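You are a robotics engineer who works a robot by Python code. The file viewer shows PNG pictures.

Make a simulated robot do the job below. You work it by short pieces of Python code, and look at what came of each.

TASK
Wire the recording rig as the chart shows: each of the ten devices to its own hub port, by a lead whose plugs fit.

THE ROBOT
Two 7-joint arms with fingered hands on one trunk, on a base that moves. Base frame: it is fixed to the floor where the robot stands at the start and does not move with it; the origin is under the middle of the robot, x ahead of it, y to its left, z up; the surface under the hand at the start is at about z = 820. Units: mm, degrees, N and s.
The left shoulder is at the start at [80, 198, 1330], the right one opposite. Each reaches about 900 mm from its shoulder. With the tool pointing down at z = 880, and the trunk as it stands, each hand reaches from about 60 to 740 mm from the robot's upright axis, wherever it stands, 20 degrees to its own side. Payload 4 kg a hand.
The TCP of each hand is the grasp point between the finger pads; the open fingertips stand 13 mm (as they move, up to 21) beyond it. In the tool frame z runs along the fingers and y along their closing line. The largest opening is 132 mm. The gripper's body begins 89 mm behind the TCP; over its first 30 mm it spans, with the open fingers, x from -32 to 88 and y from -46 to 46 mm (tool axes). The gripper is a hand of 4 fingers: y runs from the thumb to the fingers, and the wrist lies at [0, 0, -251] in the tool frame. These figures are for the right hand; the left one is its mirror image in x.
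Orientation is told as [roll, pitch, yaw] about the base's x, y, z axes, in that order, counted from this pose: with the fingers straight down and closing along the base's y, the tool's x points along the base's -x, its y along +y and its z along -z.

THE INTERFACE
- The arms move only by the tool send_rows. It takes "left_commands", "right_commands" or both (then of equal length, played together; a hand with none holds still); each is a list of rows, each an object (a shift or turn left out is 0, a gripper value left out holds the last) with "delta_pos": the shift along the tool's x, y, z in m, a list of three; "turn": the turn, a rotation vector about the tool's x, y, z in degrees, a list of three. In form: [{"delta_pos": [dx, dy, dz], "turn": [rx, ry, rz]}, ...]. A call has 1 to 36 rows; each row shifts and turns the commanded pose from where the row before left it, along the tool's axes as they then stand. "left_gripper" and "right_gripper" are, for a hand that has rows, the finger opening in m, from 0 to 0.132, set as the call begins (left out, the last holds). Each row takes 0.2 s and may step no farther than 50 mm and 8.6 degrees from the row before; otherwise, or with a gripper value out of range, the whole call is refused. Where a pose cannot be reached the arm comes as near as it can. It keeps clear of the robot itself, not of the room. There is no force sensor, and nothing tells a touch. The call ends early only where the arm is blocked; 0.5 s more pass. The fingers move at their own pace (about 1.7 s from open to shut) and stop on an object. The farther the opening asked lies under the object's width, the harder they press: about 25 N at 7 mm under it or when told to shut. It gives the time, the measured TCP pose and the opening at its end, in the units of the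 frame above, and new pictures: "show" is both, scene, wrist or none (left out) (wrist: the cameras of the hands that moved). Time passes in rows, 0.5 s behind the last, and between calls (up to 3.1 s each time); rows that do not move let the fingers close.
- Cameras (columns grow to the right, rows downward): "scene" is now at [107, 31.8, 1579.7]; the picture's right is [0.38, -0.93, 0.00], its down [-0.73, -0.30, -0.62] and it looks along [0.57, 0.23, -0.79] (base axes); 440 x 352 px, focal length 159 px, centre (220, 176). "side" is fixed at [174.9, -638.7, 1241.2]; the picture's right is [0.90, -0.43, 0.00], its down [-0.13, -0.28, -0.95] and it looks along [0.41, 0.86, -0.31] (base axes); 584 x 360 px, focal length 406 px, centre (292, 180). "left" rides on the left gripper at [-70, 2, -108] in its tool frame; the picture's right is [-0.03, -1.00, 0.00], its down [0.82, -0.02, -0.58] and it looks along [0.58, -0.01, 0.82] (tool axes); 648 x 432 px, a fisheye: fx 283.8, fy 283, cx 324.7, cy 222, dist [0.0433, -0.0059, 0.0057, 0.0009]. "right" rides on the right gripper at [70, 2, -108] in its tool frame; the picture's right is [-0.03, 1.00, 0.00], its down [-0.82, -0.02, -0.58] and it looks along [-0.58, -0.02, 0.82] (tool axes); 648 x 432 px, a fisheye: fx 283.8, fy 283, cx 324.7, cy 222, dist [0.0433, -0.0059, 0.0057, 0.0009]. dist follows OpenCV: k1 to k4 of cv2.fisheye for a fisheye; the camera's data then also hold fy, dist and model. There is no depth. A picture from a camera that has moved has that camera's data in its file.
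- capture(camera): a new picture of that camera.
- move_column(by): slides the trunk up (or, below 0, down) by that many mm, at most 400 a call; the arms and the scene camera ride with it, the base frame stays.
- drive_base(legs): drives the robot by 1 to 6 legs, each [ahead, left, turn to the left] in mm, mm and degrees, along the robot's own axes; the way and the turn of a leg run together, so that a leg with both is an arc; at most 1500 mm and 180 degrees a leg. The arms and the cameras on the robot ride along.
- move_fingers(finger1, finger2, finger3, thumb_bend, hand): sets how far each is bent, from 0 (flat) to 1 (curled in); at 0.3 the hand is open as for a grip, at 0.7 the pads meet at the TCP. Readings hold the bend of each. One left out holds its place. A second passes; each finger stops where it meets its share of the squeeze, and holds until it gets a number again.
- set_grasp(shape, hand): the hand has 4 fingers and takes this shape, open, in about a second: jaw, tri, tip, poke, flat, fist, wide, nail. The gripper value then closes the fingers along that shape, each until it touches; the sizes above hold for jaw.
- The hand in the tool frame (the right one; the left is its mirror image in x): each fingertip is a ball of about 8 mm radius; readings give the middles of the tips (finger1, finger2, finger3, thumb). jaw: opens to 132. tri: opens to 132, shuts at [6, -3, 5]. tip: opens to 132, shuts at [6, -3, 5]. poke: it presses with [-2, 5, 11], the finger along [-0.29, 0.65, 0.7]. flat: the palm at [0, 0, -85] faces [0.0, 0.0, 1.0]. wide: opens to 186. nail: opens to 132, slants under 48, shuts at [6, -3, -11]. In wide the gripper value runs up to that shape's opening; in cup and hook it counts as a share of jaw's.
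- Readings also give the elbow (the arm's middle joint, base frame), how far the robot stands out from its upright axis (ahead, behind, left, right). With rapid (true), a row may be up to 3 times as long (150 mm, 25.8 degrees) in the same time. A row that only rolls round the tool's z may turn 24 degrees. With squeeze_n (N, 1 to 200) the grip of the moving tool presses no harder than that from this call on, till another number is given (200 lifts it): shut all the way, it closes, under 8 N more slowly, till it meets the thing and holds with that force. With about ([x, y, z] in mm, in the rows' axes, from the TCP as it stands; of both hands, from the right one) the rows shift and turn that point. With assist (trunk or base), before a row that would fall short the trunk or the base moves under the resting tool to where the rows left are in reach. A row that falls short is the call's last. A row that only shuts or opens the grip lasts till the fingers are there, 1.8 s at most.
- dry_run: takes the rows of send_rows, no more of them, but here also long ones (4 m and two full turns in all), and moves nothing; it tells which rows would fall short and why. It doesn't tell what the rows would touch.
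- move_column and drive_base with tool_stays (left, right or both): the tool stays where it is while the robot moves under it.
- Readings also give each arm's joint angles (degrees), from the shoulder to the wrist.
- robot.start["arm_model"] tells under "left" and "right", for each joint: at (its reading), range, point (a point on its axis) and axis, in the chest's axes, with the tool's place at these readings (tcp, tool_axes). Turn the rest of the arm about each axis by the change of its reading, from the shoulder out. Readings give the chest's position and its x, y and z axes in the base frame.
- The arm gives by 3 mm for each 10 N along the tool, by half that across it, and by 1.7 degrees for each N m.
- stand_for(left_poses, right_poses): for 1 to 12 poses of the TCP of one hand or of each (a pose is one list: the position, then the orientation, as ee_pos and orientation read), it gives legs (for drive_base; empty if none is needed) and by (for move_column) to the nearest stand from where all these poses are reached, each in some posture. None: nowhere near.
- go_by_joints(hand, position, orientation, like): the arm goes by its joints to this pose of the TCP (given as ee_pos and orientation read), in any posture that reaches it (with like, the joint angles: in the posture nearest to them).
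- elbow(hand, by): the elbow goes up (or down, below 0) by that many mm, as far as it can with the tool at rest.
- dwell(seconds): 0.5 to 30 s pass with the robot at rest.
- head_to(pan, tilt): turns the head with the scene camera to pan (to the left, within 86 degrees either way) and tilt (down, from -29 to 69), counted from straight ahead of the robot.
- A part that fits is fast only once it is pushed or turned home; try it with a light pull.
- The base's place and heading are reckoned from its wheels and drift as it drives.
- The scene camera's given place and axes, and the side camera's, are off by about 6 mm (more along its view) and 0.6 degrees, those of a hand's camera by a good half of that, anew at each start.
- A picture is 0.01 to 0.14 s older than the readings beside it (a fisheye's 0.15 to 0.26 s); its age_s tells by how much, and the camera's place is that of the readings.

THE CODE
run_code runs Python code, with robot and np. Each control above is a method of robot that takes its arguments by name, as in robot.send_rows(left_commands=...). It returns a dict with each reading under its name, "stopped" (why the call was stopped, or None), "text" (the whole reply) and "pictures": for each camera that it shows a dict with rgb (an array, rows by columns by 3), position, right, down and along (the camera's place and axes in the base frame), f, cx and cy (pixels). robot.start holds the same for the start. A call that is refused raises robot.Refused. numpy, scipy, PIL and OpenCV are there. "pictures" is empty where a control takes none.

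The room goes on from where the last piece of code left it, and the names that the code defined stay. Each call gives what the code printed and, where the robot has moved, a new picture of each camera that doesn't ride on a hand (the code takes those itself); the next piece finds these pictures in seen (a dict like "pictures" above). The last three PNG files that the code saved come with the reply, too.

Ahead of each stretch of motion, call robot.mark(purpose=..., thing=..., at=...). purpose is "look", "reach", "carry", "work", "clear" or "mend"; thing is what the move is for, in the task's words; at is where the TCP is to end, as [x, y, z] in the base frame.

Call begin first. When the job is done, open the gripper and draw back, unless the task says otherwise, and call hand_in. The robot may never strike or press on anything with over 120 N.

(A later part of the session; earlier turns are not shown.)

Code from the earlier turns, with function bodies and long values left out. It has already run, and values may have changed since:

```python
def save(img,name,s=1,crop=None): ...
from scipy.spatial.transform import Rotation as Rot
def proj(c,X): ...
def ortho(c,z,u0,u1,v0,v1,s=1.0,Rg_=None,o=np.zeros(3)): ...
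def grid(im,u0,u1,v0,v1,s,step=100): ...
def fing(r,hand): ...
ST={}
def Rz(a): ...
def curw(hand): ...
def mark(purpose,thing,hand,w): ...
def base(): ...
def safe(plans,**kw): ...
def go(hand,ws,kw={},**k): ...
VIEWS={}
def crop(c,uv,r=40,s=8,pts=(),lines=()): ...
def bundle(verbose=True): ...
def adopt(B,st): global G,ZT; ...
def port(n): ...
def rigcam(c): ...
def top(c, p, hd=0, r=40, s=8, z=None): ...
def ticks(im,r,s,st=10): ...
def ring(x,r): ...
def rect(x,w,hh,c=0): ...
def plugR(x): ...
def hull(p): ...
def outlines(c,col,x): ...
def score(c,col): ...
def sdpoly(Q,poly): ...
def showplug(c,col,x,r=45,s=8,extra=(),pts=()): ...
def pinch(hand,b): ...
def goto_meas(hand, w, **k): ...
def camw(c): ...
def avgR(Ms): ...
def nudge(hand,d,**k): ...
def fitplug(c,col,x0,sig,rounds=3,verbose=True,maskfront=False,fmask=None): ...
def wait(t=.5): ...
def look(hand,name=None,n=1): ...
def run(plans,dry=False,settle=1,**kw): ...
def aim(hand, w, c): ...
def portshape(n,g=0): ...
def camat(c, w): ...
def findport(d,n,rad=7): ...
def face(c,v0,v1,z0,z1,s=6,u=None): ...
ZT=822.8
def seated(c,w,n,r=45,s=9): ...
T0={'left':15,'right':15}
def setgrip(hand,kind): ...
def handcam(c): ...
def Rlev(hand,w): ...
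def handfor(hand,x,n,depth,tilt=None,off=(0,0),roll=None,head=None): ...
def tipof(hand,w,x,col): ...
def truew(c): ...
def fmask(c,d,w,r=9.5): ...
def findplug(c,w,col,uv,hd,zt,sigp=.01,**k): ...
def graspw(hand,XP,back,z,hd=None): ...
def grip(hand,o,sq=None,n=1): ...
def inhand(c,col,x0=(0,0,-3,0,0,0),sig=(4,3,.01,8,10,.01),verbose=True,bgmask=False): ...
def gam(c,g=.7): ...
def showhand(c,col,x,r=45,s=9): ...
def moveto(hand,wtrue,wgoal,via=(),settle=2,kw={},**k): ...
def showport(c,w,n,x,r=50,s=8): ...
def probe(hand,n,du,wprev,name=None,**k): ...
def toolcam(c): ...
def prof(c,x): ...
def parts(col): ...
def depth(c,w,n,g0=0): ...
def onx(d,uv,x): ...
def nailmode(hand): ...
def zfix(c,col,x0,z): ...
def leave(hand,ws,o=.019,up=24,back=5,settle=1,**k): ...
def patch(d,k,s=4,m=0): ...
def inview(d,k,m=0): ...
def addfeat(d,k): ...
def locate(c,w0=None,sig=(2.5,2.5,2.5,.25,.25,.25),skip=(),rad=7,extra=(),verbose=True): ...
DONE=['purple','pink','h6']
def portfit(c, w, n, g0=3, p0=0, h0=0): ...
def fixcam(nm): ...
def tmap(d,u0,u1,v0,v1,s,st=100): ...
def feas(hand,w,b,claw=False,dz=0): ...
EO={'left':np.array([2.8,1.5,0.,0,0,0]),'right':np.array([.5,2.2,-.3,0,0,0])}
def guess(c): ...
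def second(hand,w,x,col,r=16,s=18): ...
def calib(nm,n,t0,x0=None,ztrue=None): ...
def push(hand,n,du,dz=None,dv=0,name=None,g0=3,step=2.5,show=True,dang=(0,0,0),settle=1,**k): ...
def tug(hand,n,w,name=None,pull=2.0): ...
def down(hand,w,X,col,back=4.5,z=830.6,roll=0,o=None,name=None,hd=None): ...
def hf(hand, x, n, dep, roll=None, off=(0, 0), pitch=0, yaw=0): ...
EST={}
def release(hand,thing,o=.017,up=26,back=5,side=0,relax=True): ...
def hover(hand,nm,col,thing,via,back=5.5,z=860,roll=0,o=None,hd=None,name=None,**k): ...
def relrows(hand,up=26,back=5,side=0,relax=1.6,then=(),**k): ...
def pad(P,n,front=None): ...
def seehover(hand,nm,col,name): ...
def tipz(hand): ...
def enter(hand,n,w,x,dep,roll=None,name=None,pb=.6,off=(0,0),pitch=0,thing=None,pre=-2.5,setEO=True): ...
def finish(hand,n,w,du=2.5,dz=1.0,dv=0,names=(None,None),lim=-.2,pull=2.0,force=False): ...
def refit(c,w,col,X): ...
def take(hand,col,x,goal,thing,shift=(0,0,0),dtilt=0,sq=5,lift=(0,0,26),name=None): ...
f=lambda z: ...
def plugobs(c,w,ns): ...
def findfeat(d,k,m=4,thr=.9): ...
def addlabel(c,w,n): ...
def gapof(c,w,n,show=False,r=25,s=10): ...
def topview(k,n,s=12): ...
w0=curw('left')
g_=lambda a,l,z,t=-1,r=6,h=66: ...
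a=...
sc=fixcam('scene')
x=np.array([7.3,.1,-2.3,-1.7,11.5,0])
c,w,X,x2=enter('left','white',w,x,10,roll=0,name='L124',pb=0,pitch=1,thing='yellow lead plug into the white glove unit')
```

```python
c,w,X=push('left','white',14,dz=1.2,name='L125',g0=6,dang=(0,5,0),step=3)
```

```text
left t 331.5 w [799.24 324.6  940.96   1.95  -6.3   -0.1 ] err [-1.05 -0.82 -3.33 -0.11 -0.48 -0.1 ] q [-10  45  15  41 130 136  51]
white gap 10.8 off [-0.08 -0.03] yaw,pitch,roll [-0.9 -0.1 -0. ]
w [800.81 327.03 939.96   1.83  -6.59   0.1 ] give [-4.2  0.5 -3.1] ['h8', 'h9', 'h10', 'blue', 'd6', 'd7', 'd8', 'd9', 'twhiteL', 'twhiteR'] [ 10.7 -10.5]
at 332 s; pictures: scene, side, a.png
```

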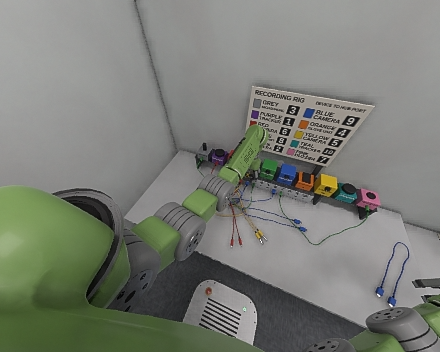

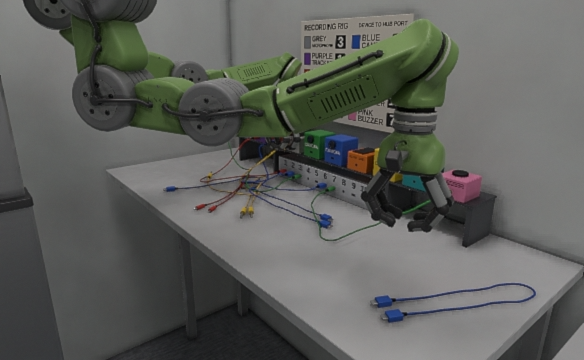

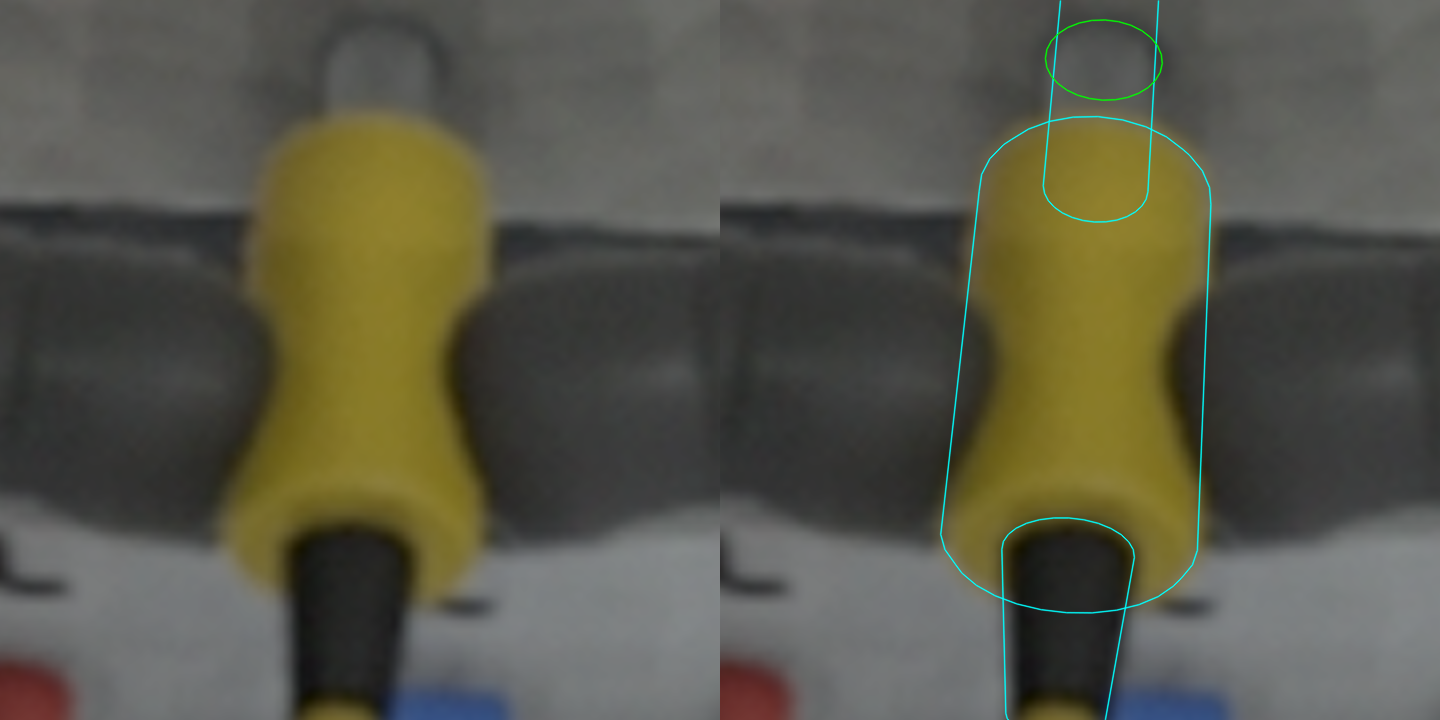

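```python
c,w,X=push('left','white',14,dz=1.9,name='L126',g0=1,dang=(0,2,0),step=2.5)
```

```text
left t 333.2 w [811.09 324.87 941.59   2.13  -4.7    0.1 ] err [-3.21 -0.55 -4.6   0.07 -0.88  0.1 ] q [-10  48  12  40 133 132  54]
white gap -0.7 off [-0.04 -0.  ] yaw,pitch,roll [-0.4 -0.3  0. ]
w [813.04 326.82 939.99   1.66  -4.83   0.  ] give [-5.9  0.3 -5. ] ['h8', 'h9', 'h10', 'blue', 'd1', 'd6', 'd8', 'twhiteL', 'twhiteR'] [ 10.7 -10.5]
at 333 s; pictures: scene, side, a.png
```

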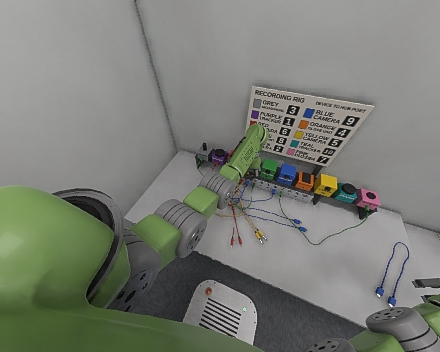

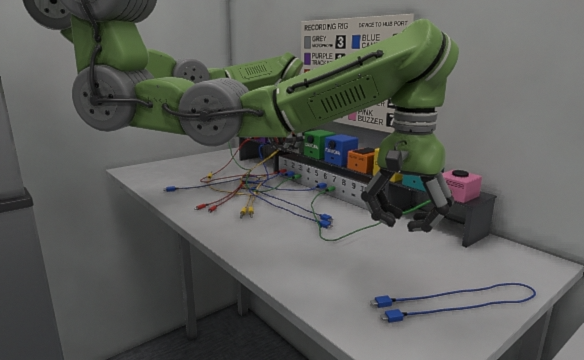

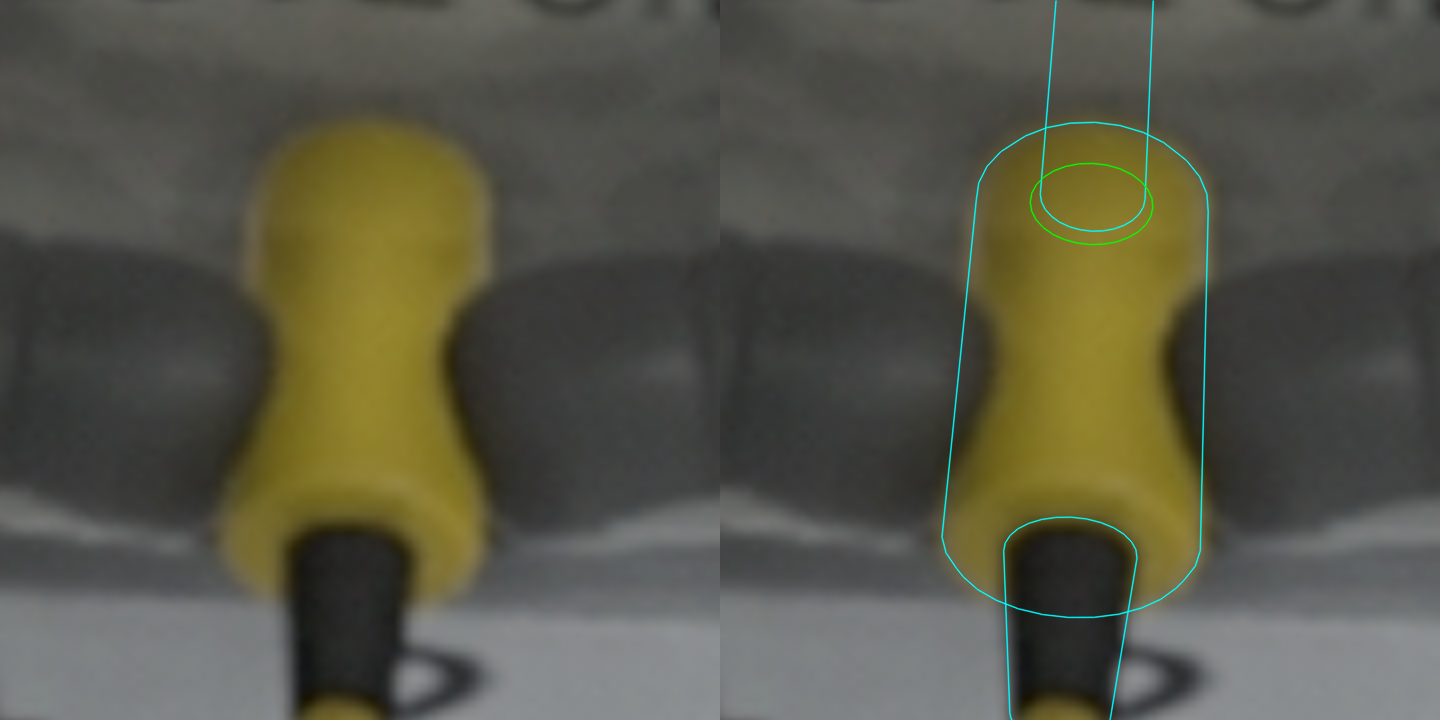

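```python
c,w2,X=tug('left','white',w,'L127')
save(gam(c)['rgb'],'a.png',2)
v=VIEWS['L123'];d=camat(v,v['w']);save(tmap(d,560,830,-40,660,2.4,50),'b.png')
sd=fixcam('side');sc=fixcam('scene');save(np.hstack([crop(gam(sd),proj(sd,[560,220,830])[0],40,10),crop(gam(sc),proj(sc,[560,220,830])[0],25,16)]),'c.png')
```

```text
left t 334.3 w [810.08 325.21 938.35   1.92  -4.2    0.2 ] err [ 3.72 -0.21 -2.04 -0.13 -0.38  0.2 ] q [-10  45  14  42 132 133  53]
white gap -0.2 off [0.14 0.  ] yaw,pitch,roll [-0.2  0.4 -0. ]
tug: hand moved [-0.94  0.33 -1.03] give [ 1.1  0.6 -0.2]
at 334 s; pictures: scene, side, a.png, b.png, c.png
```

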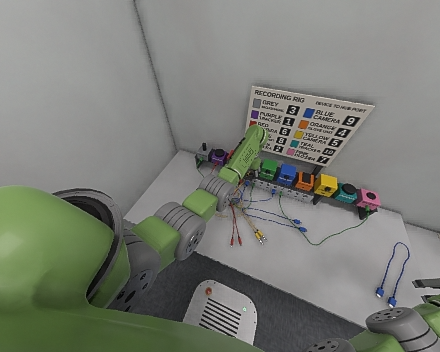

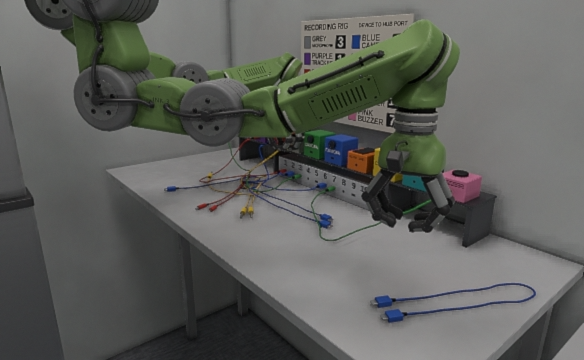

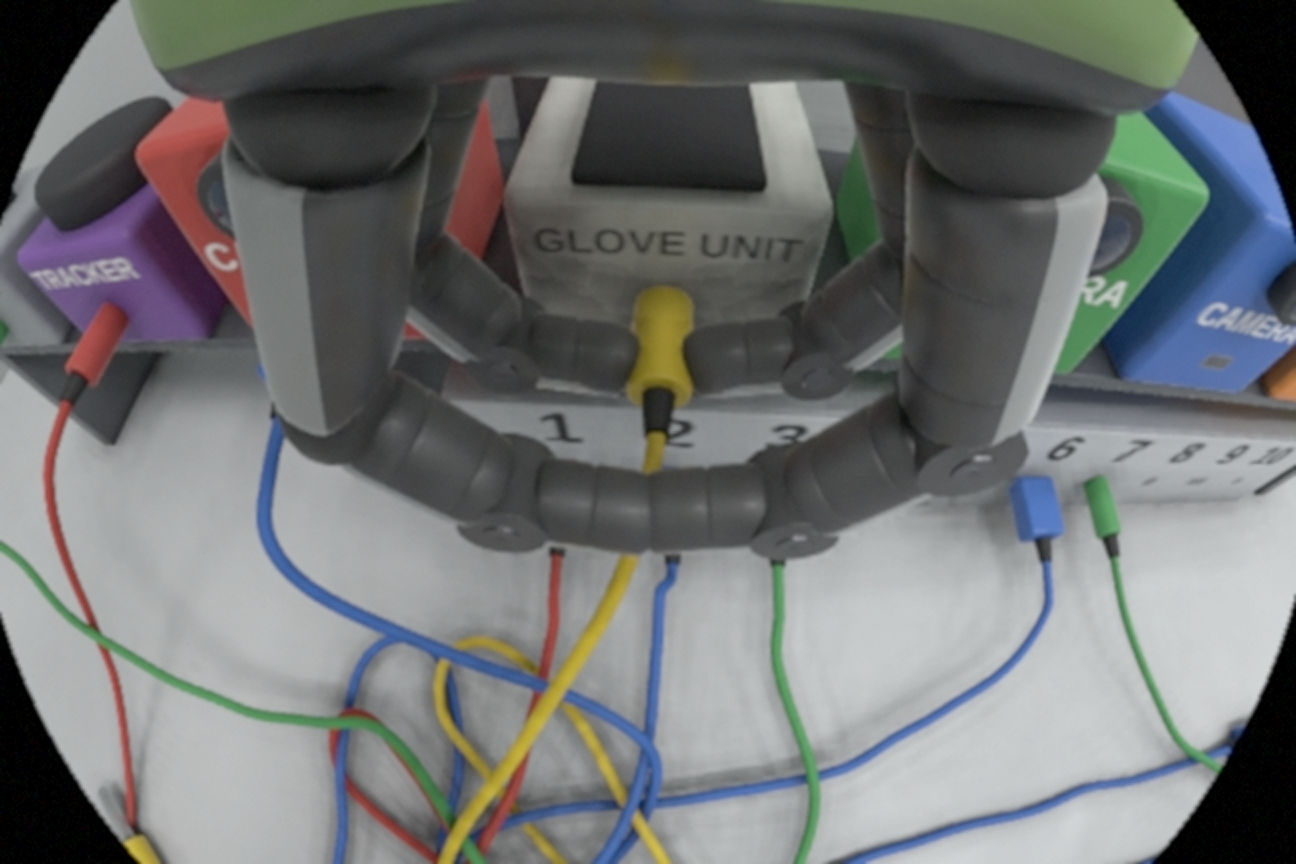

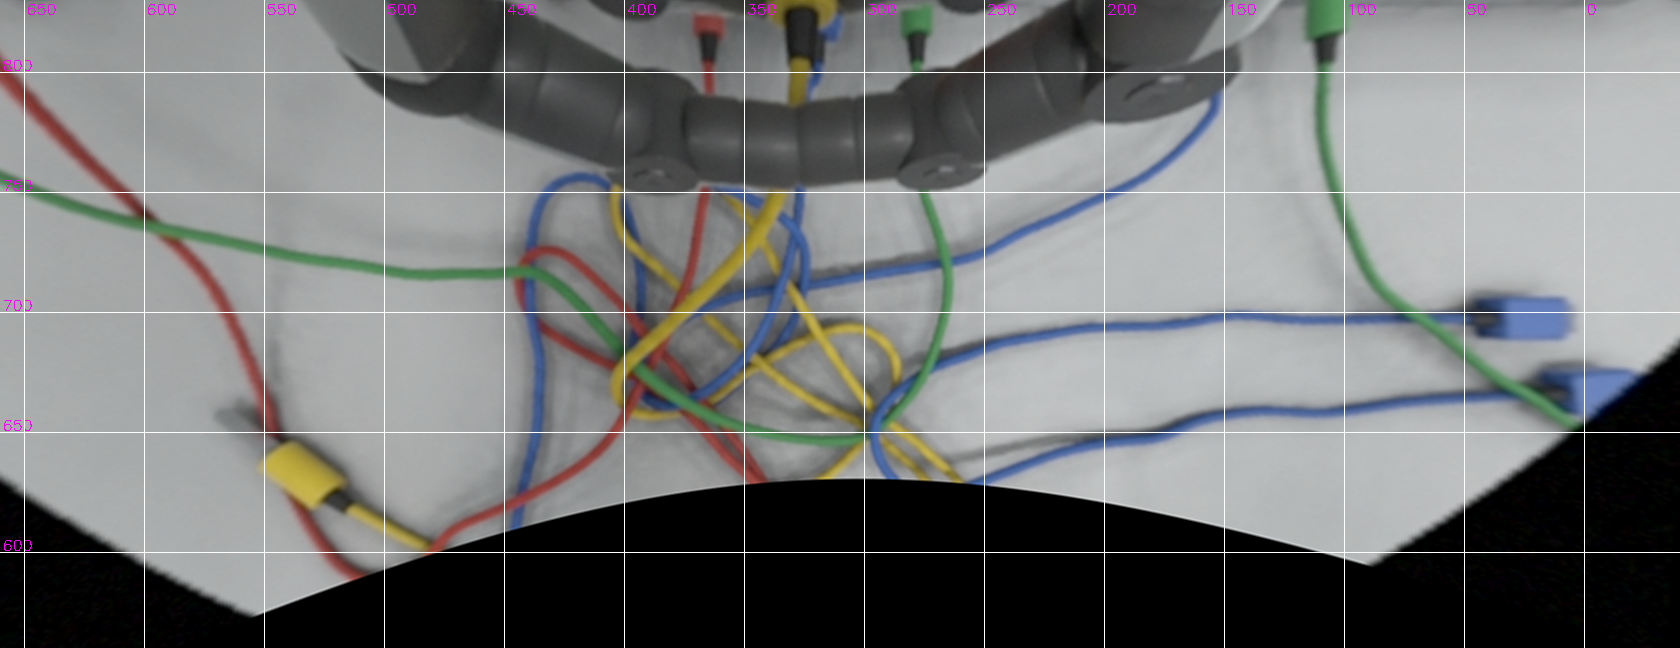

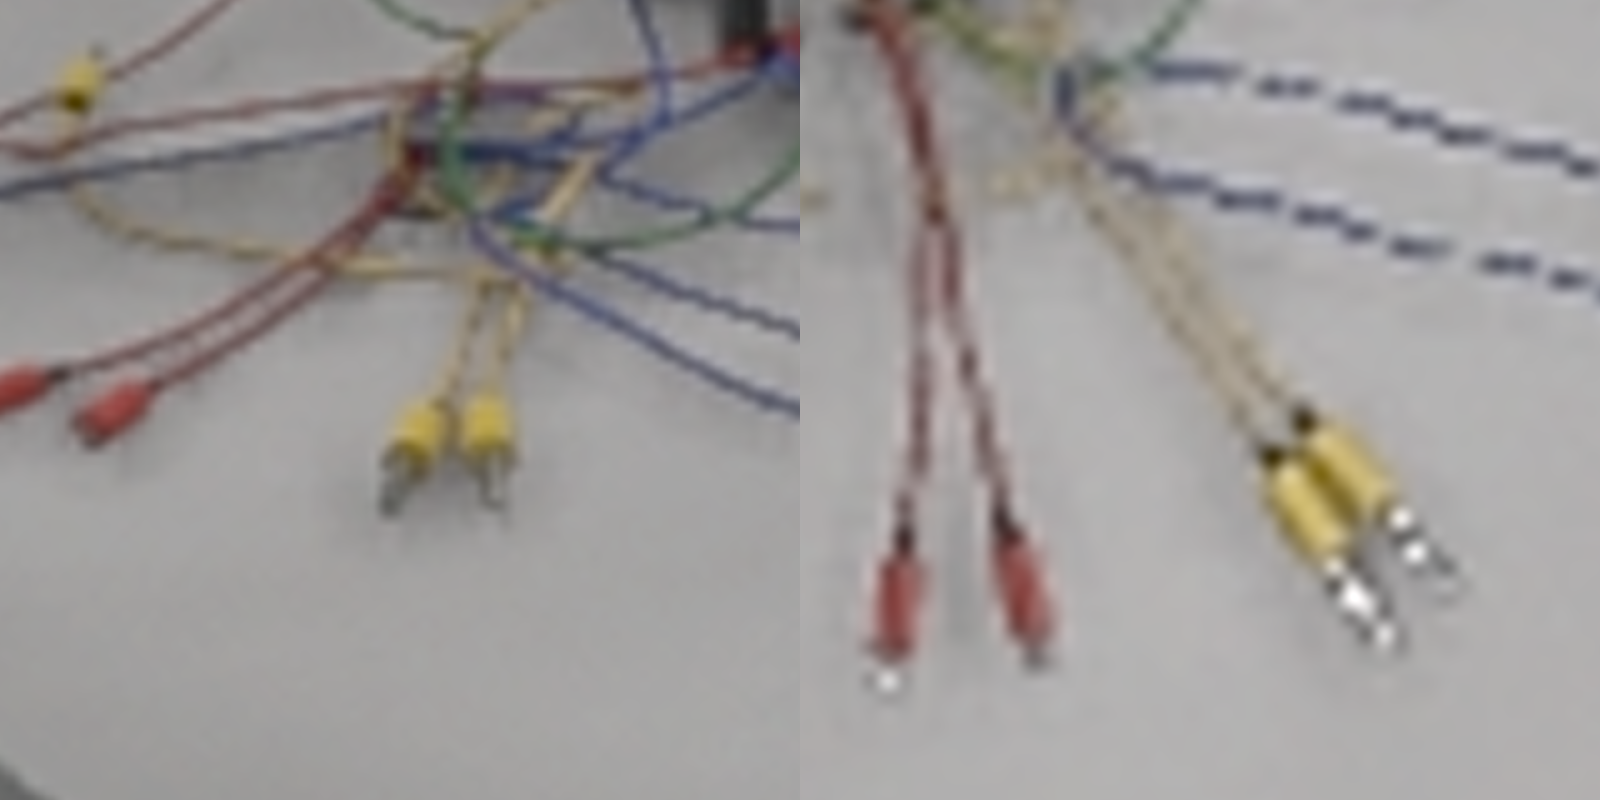

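```python
DONE.append('white');EO['left'][:3]=[1.5,1.5,-1.5];T0['left']=1
sd=fixcam('side');sc=fixcam('scene')
EST['YA2']=np.array([559,196,829.8,-131,0,0]);EST['YA1']=np.array([574,187,829.8,-124,0,0])
wg=graspw('left',EST['YA2'],6,858);wg[5]=6
P=relrows('left',up=18,back=16,relax=1.4,then=[[735,305,965,-12,0,0],[630,235,925,-85,1,3],wg-EO['left']+[2,2,14,4,0,0],wg-EO['left']],step=38)
mark('reach','yellow lead plug for hub port 4','left',np.r_[wg[:2],831,wg[3:]])
safe({'left':P},left_gripper=.022,settle=2)
c=look('left','L128');w=locate(c,guess(c));save(gam(c)['rgb'],'b.png',1.5)
d=camat(c,w);save(grid(ortho(gam(d),ZT+5,500,640,120,260,6,np.eye(3)),500,640,120,260,6,20),'a.png')
```

```text
left t 340.2 w [ 564.99  198.72  857.22 -130.64    1.21    5.9 ] err [ 3.55 -0.31 -2.28  0.36  0.21 -0.1 ] q [-30 -16  51  69 140 123 -53]
no landmarks
at 340 s; pictures: scene, side, b.png, a.png
```

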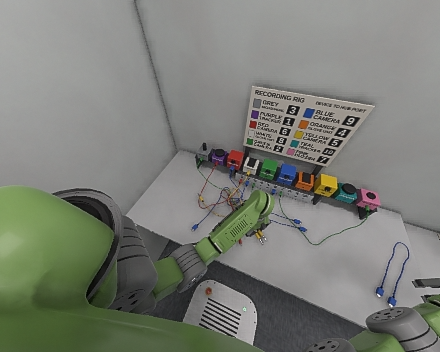

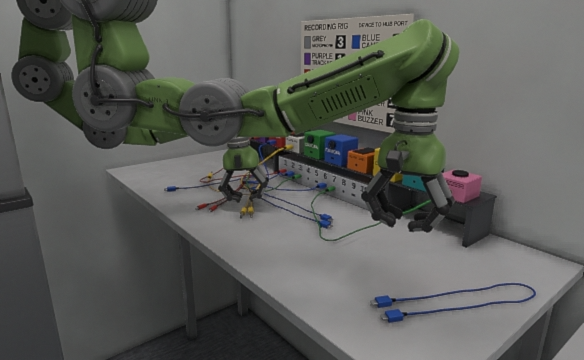

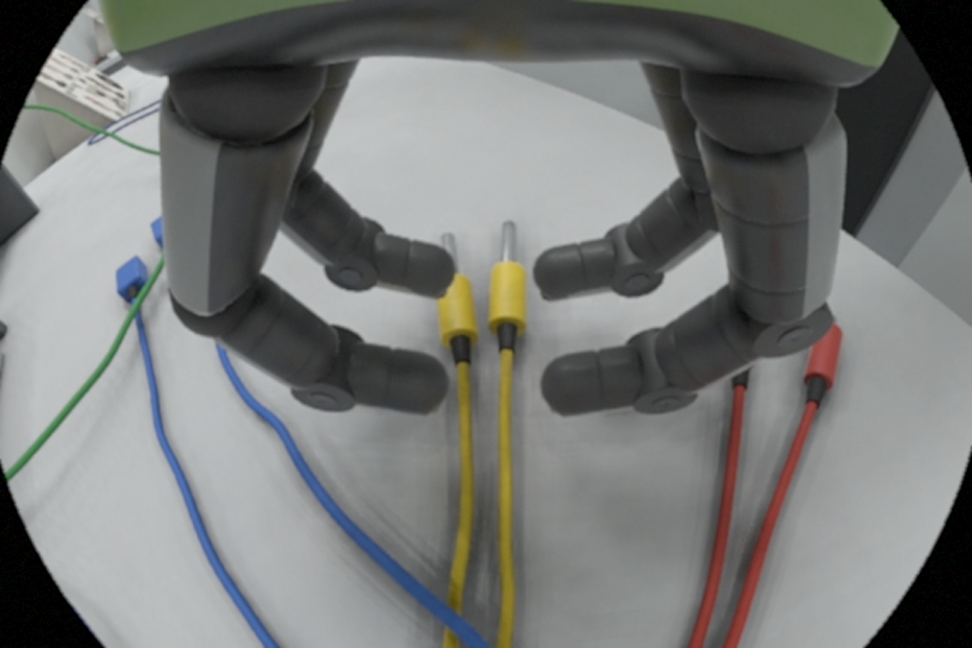

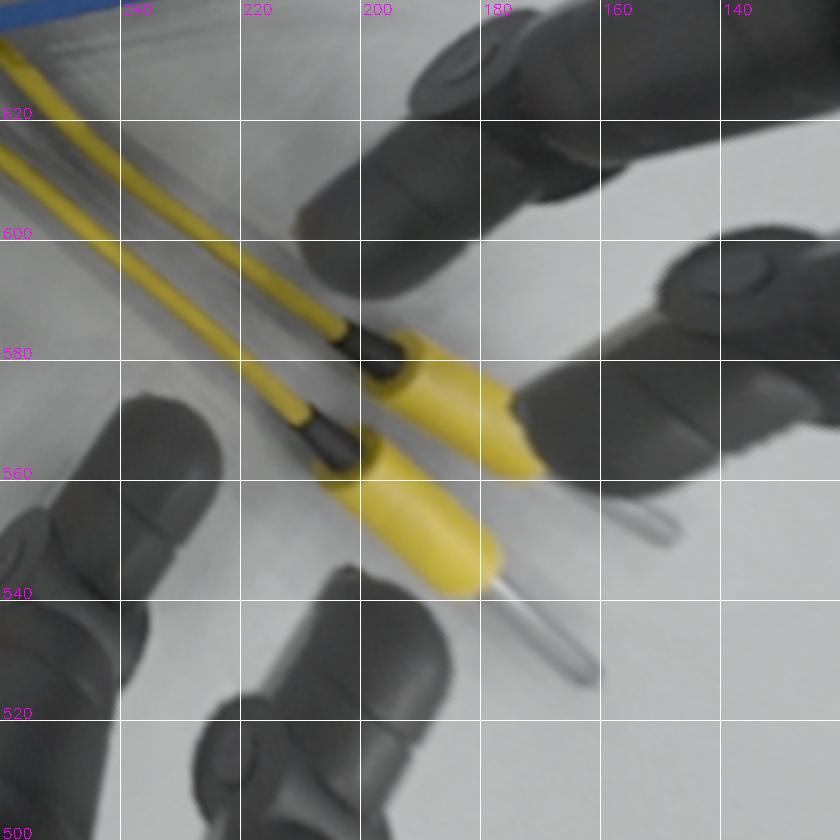

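```python
print(w);d=camat(c,w)
A2=fitplug(d,'yellow',[553,192,827,-132,0,0],[5,5,3,20,.01,.01],fmask=fmask(c,d,w),rounds=3)
A1=fitplug(d,'yellow',[570,181,A2[2],-120,0,0],[2,2,.01,5,.01,.01],fmask=fmask(c,d,w,9),rounds=3)
R_=Rz(A2[3]);print('A1 in A2 frame',R_.T@(A1[:3]-A2[:3]),A1[3]-A2[3],' hand',R_.T@(w[:3]-A2[:3]))
save(showplug(gam(d),'yellow',A2,60,7,extra=[(np.r_[o,o[:1]],(255,0,255)) for o in outlines(d,'yellow',A1)]),'a.png')
for nm,uv,hd in [('RA1',(548,237),-138)]:
    print(nm,findplug(c,w,'red',uv,hd,A2[2]-7,verbose=False))
```

```text
[ 564.88  200.58  856.6  -130.85    1.12    5.96]
plug [ 552.78  189.39  822.53 -132.      0.      0.  ] +- [0.16 0.21 0.32 0.14 0.01 0.01] rms 0.082
plug [ 571.13  180.51  822.53 -121.75    0.      0.  ] +- [0.04 0.06 0.01 0.16 0.01 0.01] rms 0.083
A1 in A2 frame [-5.68 19.58 -0.  ] 10.244871191879241  hand [-16.42   1.51  34.07]
RA1 [ 481.53  295.65  821.33 -168.77   -0.     -0.  ]
at 340 s; pictures: a.png
```

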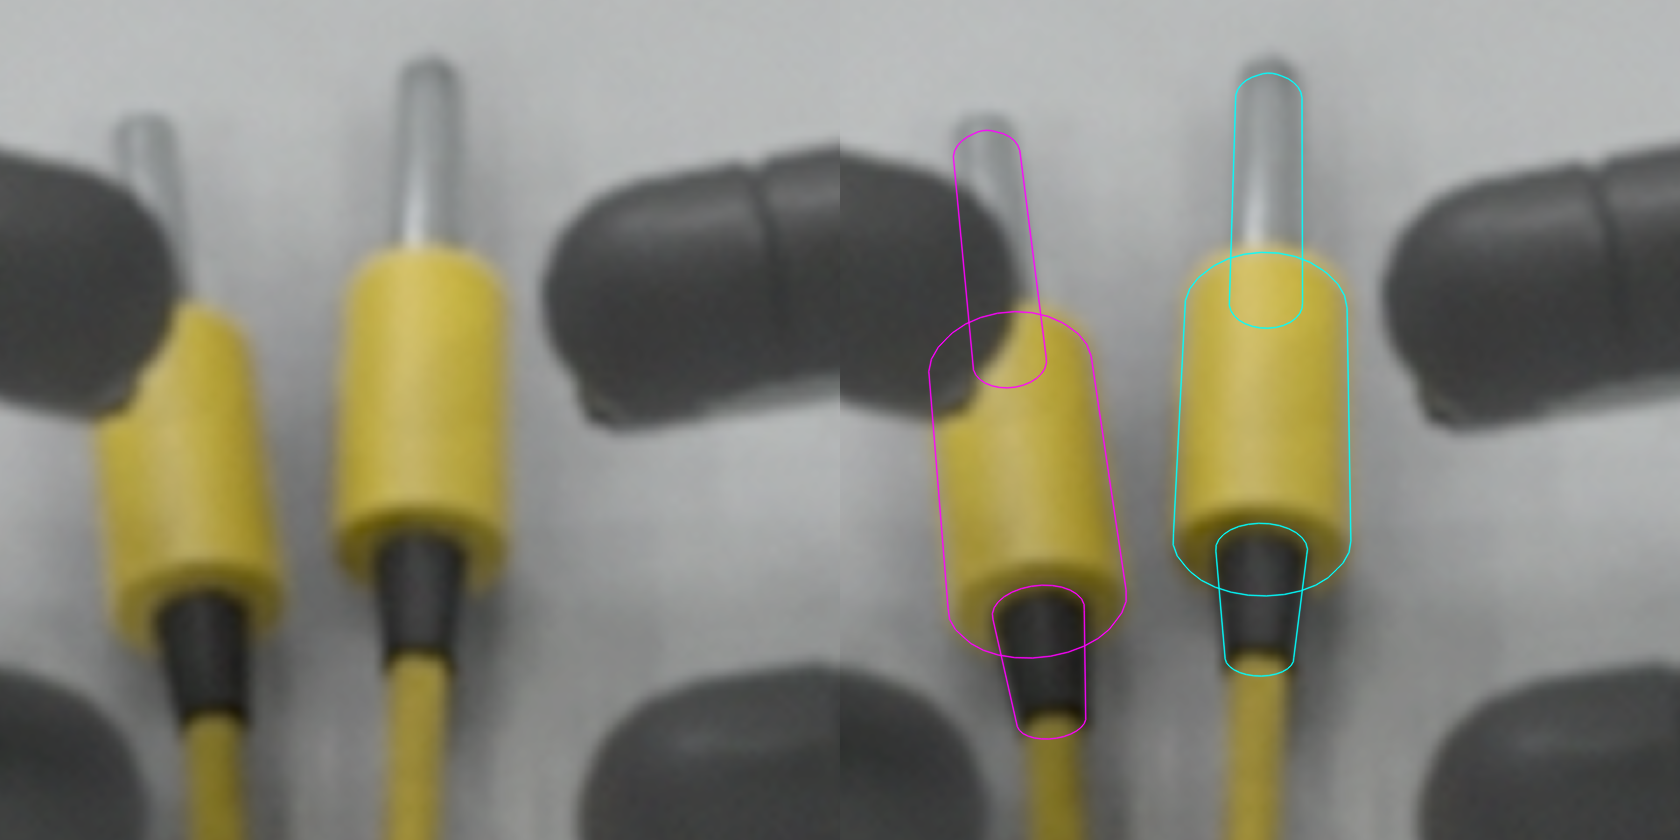

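```python
w0=curw('left');T0['left']=-1
g_=lambda a,l,z,t=-1,r=6,h=-132:np.r_[w0[:2]+(Rz(-132)@[a,l,0])[:2],z,h,t,r]
go('left',[g_(16,-8.4,843)],step=12,kw=dict(settle=1))
c=look('left','L129');x=inhand(c,'yellow',[-2,5,-16,0,0,0],sig=(5,4,2,12,.01,.01))
xw=Rot.from_euler('x',6,degrees=True).apply(x[:3]);print('level',xw);fing(ST,'left')
save(showhand(c,'yellow',x,60,7),'a.png')
```

```text
left t 341.6 w [ 547.35  191.82  840.69 -132.21   -0.5     5.8 ] err [ 2.86 -0.94 -2.31 -0.21  0.5  -0.2 ] q [-34 -18  50  71 140 120 -49]
inhand [ -3.     4.72 -16.6    0.64   0.    -0.  ] gap 21.6 tips y 183.8 ctr y 206.8 cord -1 rms 0.063
level [ -3.     6.43 -16.02]
left nail 22.2 [0.69, 0.69, 0.69, 0.54] [[-17.4, 18.4, -11.5], [18.3, 19.1, -11.6], [18.2, -18.2, -11.6], [-19.0, -19.1, -10.2]] None
at 342 s; pictures: scene, side, a.png
```

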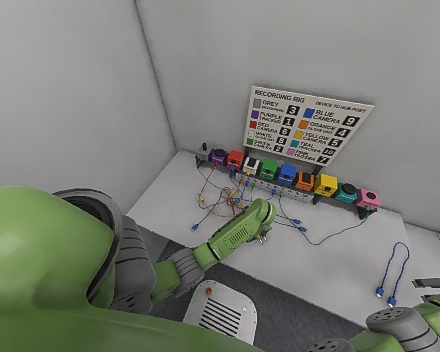

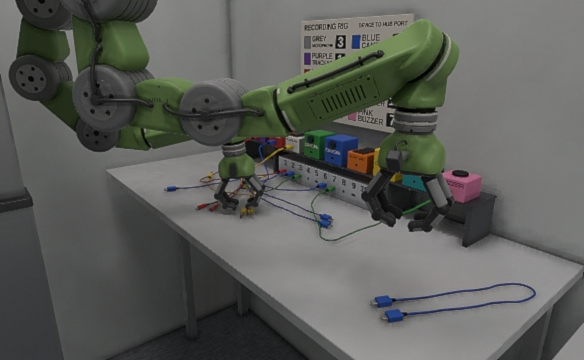

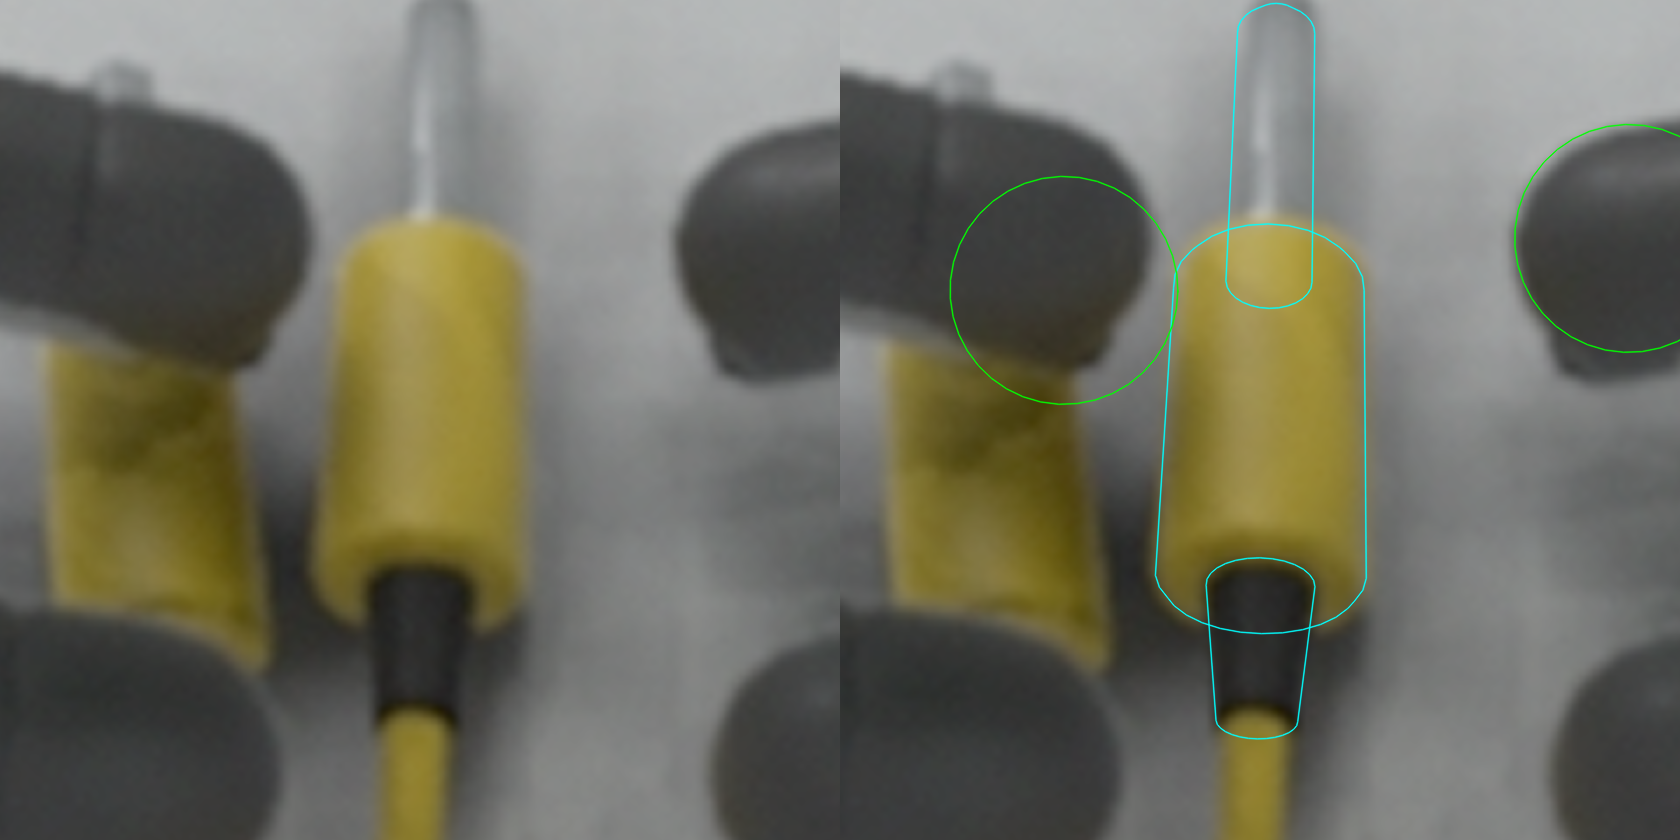

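```python
w0=curw('left');g_=lambda a,l,z,t=-1,r=6,h=-132:np.r_[w0[:2]+(Rz(-132)@[a,l,0])[:2],w0[2]+z,h,t,r]
safe({'left':np.array([g_(-1,0,-4.4),g_(-1,-1,-5.2),g_(-1,-3.5,-6),g_(-1,-8,-8.8),g_(-1,-14,-11),g_(-1,-21,-11.3),g_(-1,-26,-11.3),g_(-1,-23,-10),g_(-3,-20,-8)])},settle=1)
c=look('left','L130');x=inhand(c,'yellow',[0,0,-8,0,0,0],sig=(6,5,2,14,.01,.01))
xw=Rot.from_euler('x',6,degrees=True).apply(x[:3]);print('level',xw);tipz('left')
save(showhand(c,'yellow',x,60,7),'a.png');save(gam(c)['rgb'],'b.png',1.5)
```

```text
left t 343.8 w [ 534.89  209.15  832.89 -132.21   -0.5     5.8 ] err [ 3.26  0.78 -2.11 -0.21  0.5  -0.2 ] q [-33 -22  50  75 140 118 -50]
inhand [-1.46  2.95 -5.74 -9.08  0.   -0.  ] gap 20.2 tips y 180.9 ctr y 190.6 cord -2 rms 0.07
level [-1.46  3.53 -5.4 ]
tip z [831.8, 831.6, 833.6, 834.3]
at 344 s; pictures: scene, side, a.png, b.png
```

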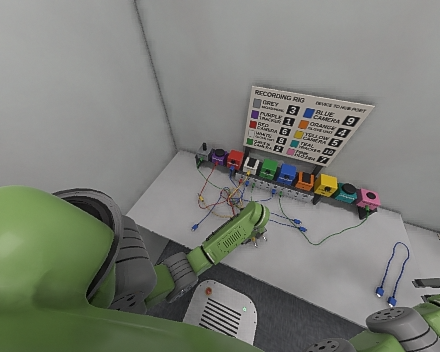

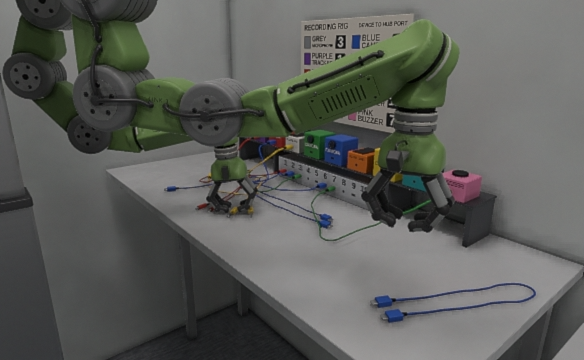

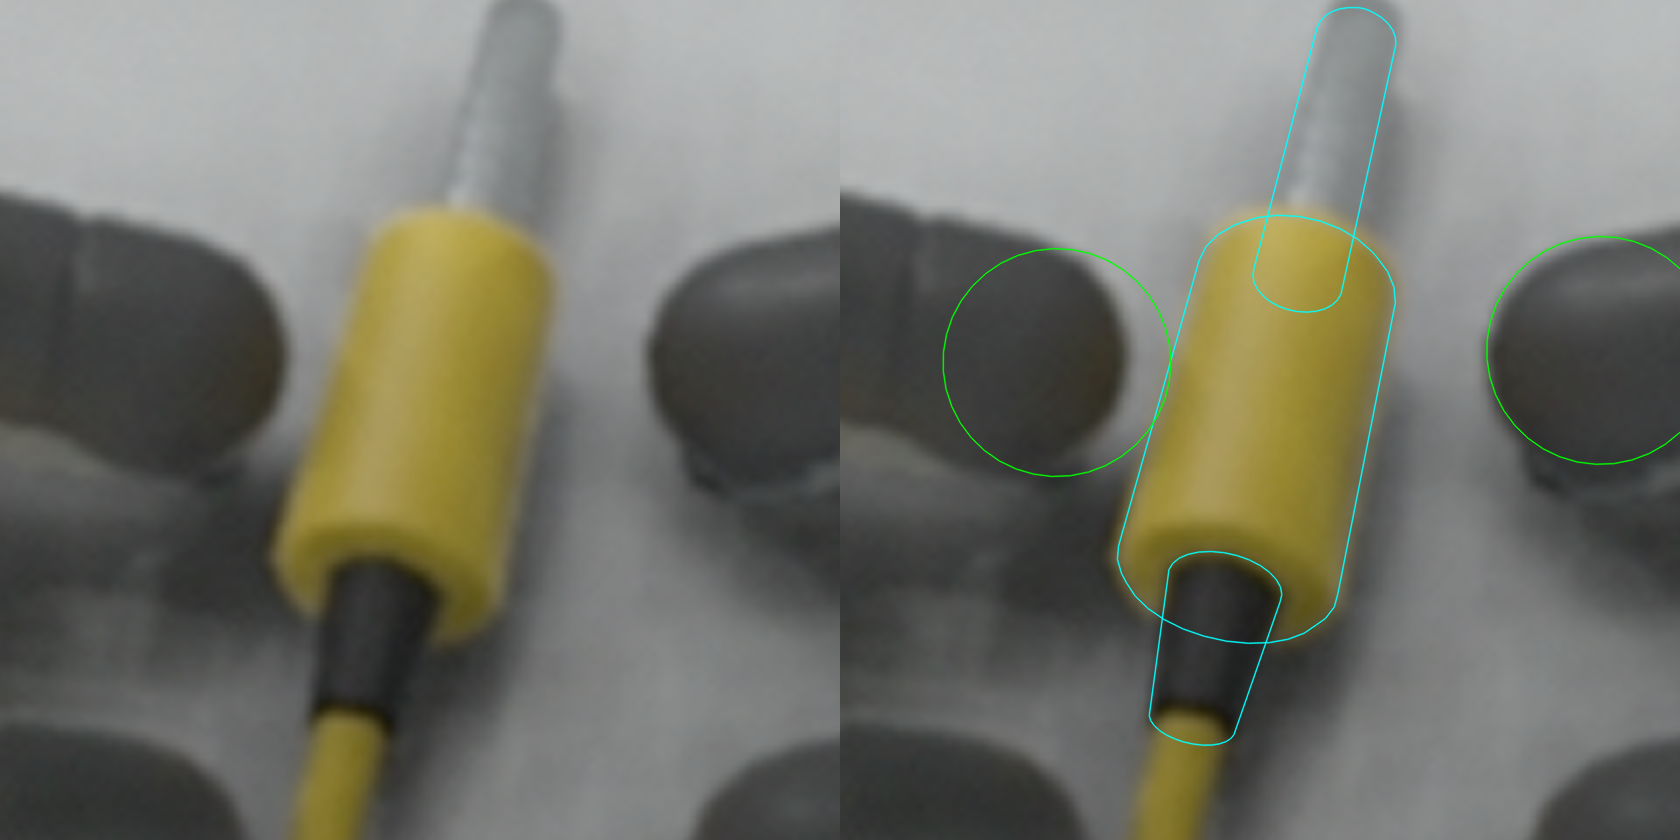

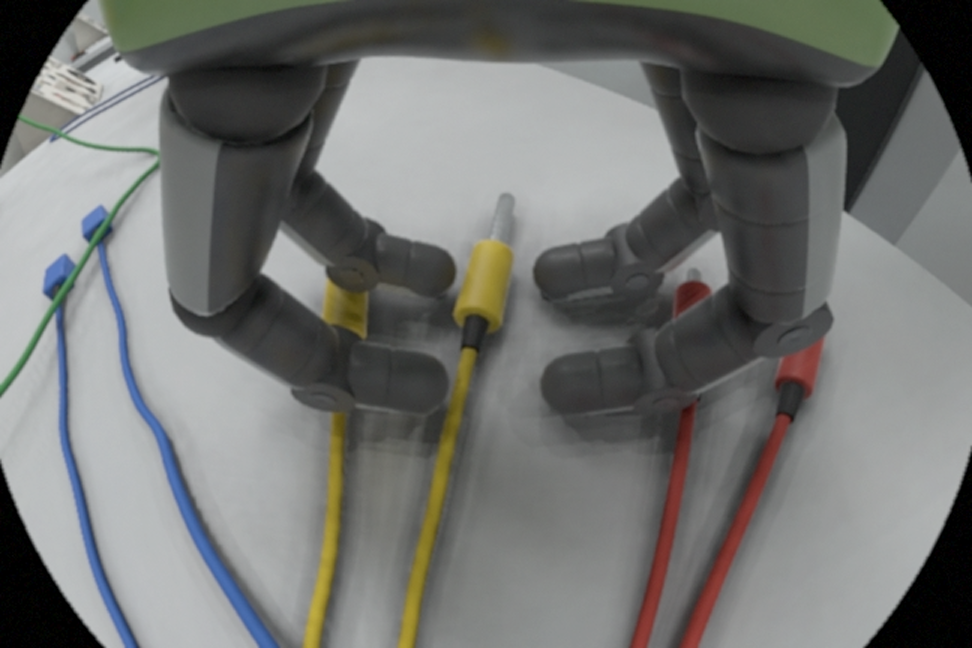

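```python
def shut(hand,col,x0,names=(None,None),sq=22,lim=3.8):
    c=look(hand,names[0]);x=inhand(c,col,x0,sig=(5,4,2,12,4,3 if col=='blue' else .01));a=showhand(c,col,x,60,6);tipz(hand)
    if abs(x[1])<lim and 2<x[0]<10 and x[2]>-5.2:
        safe({hand:np.array([curw(hand)])},settle=1,squeeze_n=sq,**{hand+'_gripper':0});fing(ST,hand);tipz(hand)
        c=look(hand,names[1]);x=inhand(c,col,x,sig=(4,3,3,8,5,3 if col=='blue' else .01));a=np.vstack([a,showhand(c,col,x,60,6)])
    save(a,'a.png',.8);save(gam(c)['rgb'],'b.png',1.5);return c,x
w0=curw('left');g_=lambda a,l,z,t=2,r=5.5,h=-137:np.r_[w0[:2]+(Rz(-132)@[a,l,0])[:2],z,h,t,r]
T0['left']=2
safe({'left':np.array([g_(-5,1.5,835,1,6,-135),g_(-8,2.8,834),g_(-8,2.8,830.8)])},settle=0)
c,x=shut('left','yellow',[6,1,-3,-4,0,0],('L131','L132'))
```

```text
left t 344.8 w [ 540.23  214.86  830.83 -136.95    2.21    5.5 ] err [ 1.16  2.42  0.03  0.05  0.21 -0.  ] q [-29 -20  50  72 144 119 -58]
inhand [11.06  0.09 -8.22 -4.63  4.55  0.  ] gap 22.7 tips y 179.8 ctr y 175.5 cord -1 rms 0.065
tip z [828.2, 829.6, 832.3, 830.4]
at 345 s; pictures: scene, side, a.png, b.png
```

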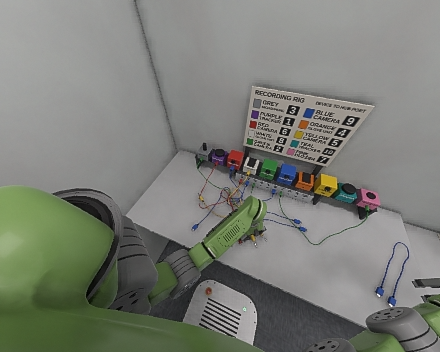

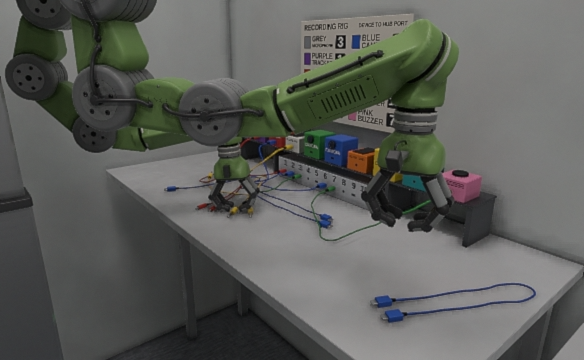

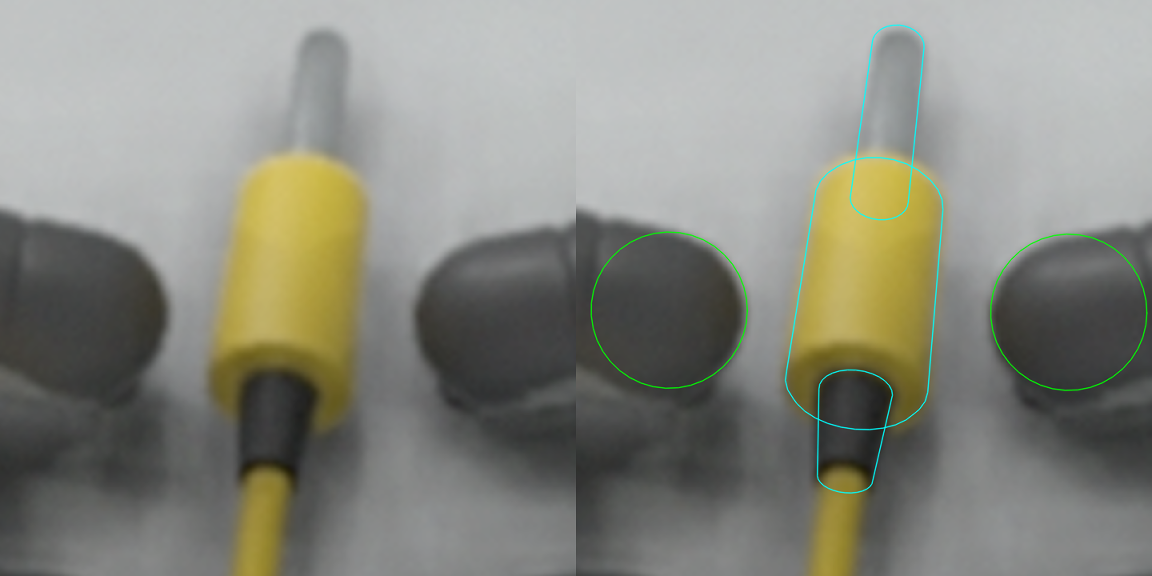

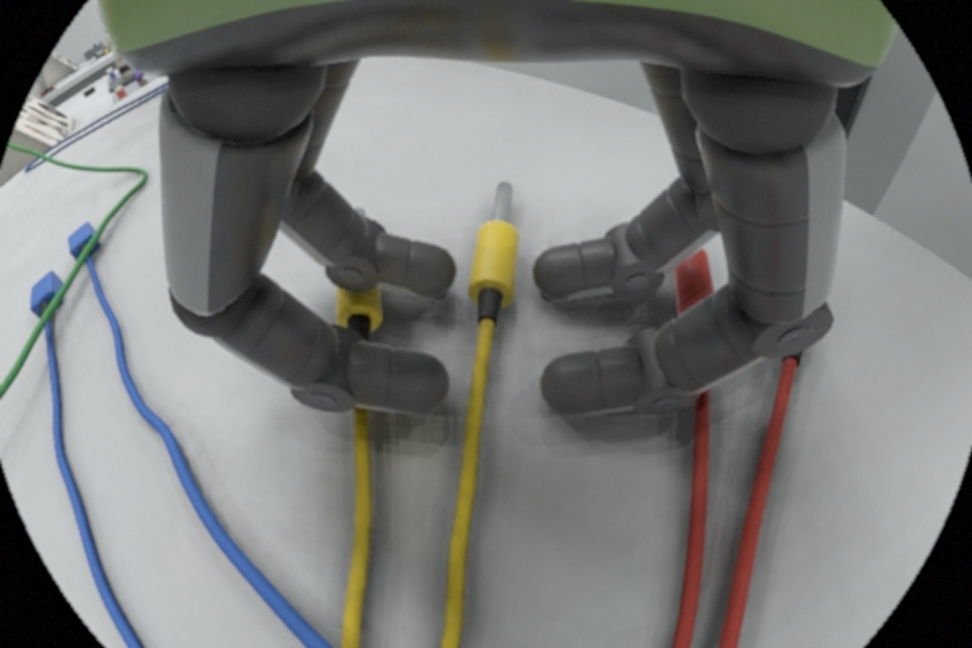

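```python
def shut(hand,col,x0,names=(None,None),sq=22,lim=3.8,dz=0,check=True):
    c=look(hand,names[0]);x=inhand(c,col,x0,sig=(5,4,2,12,.01,3 if col=='blue' else .01));a=showhand(c,col,x,60,6);tipz(hand)
    if not check or abs(x[1])<lim and 2<x[0]<10 and x[2]-dz>-5:
        if dz: safe({hand:np.array([curw(hand)+[0,0,dz,0,0,0]])},settle=0)
        safe({hand:np.array([curw(hand)])},settle=1,squeeze_n=sq,**{hand+'_gripper':0});fing(ST,hand);tipz(hand)
        c=look(hand,names[1]);x=inhand(c,col,x,sig=(4,3,3,8,1.5,3 if col=='blue' else .01));a=np.vstack([a,showhand(c,col,x,60,6)])
    save(a,'a.png',.8);save(gam(c)['rgb'],'b.png',1.5);return c,x
c,x=shut('left','yellow',[7,0,-4,-4,0,0],('L131','L132'),dz=-1.6)
```

```text
inhand [ 8.15  0.11 -5.49 -4.51  0.    0.  ] gap 22.7 tips y 179.8 ctr y 175.9 cord -1 rms 0.078
tip z [828.2, 829.6, 832.3, 830.4]
left t 345.7 w [ 539.37  213.97  831.26 -136.93    2.31    5.7 ] err [0.31 1.53 2.06 0.07 0.31 0.2 ] q [-29 -20  50  72 144 119 -58]
left t 347.6 w [ 539.86  214.1   829.03 -136.85    2.21    5.5 ] err [ 0.8   1.66 -0.17  0.15  0.21 -0.  ] q [-30 -20  49  72 144 119 -58]
left nail 2.8 [0.76, 0.74, 0.73, 0.61] [[-17.8, 6.0, -10.7], [17.6, 11.2, -11.2], [17.9, -12.9, -12.2], [-18.8, -8.3, -10.9]] None
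tip z [826.8, 828.1, 831.5, 828.3]
inhand [ 8.71  0.85 -4.03  0.04  3.03  0.  ] gap 9.5 tips y 176.9 ctr y 172.9 cord -0 rms 0.068
at 348 s; pictures: scene, side, a.png, b.png
```

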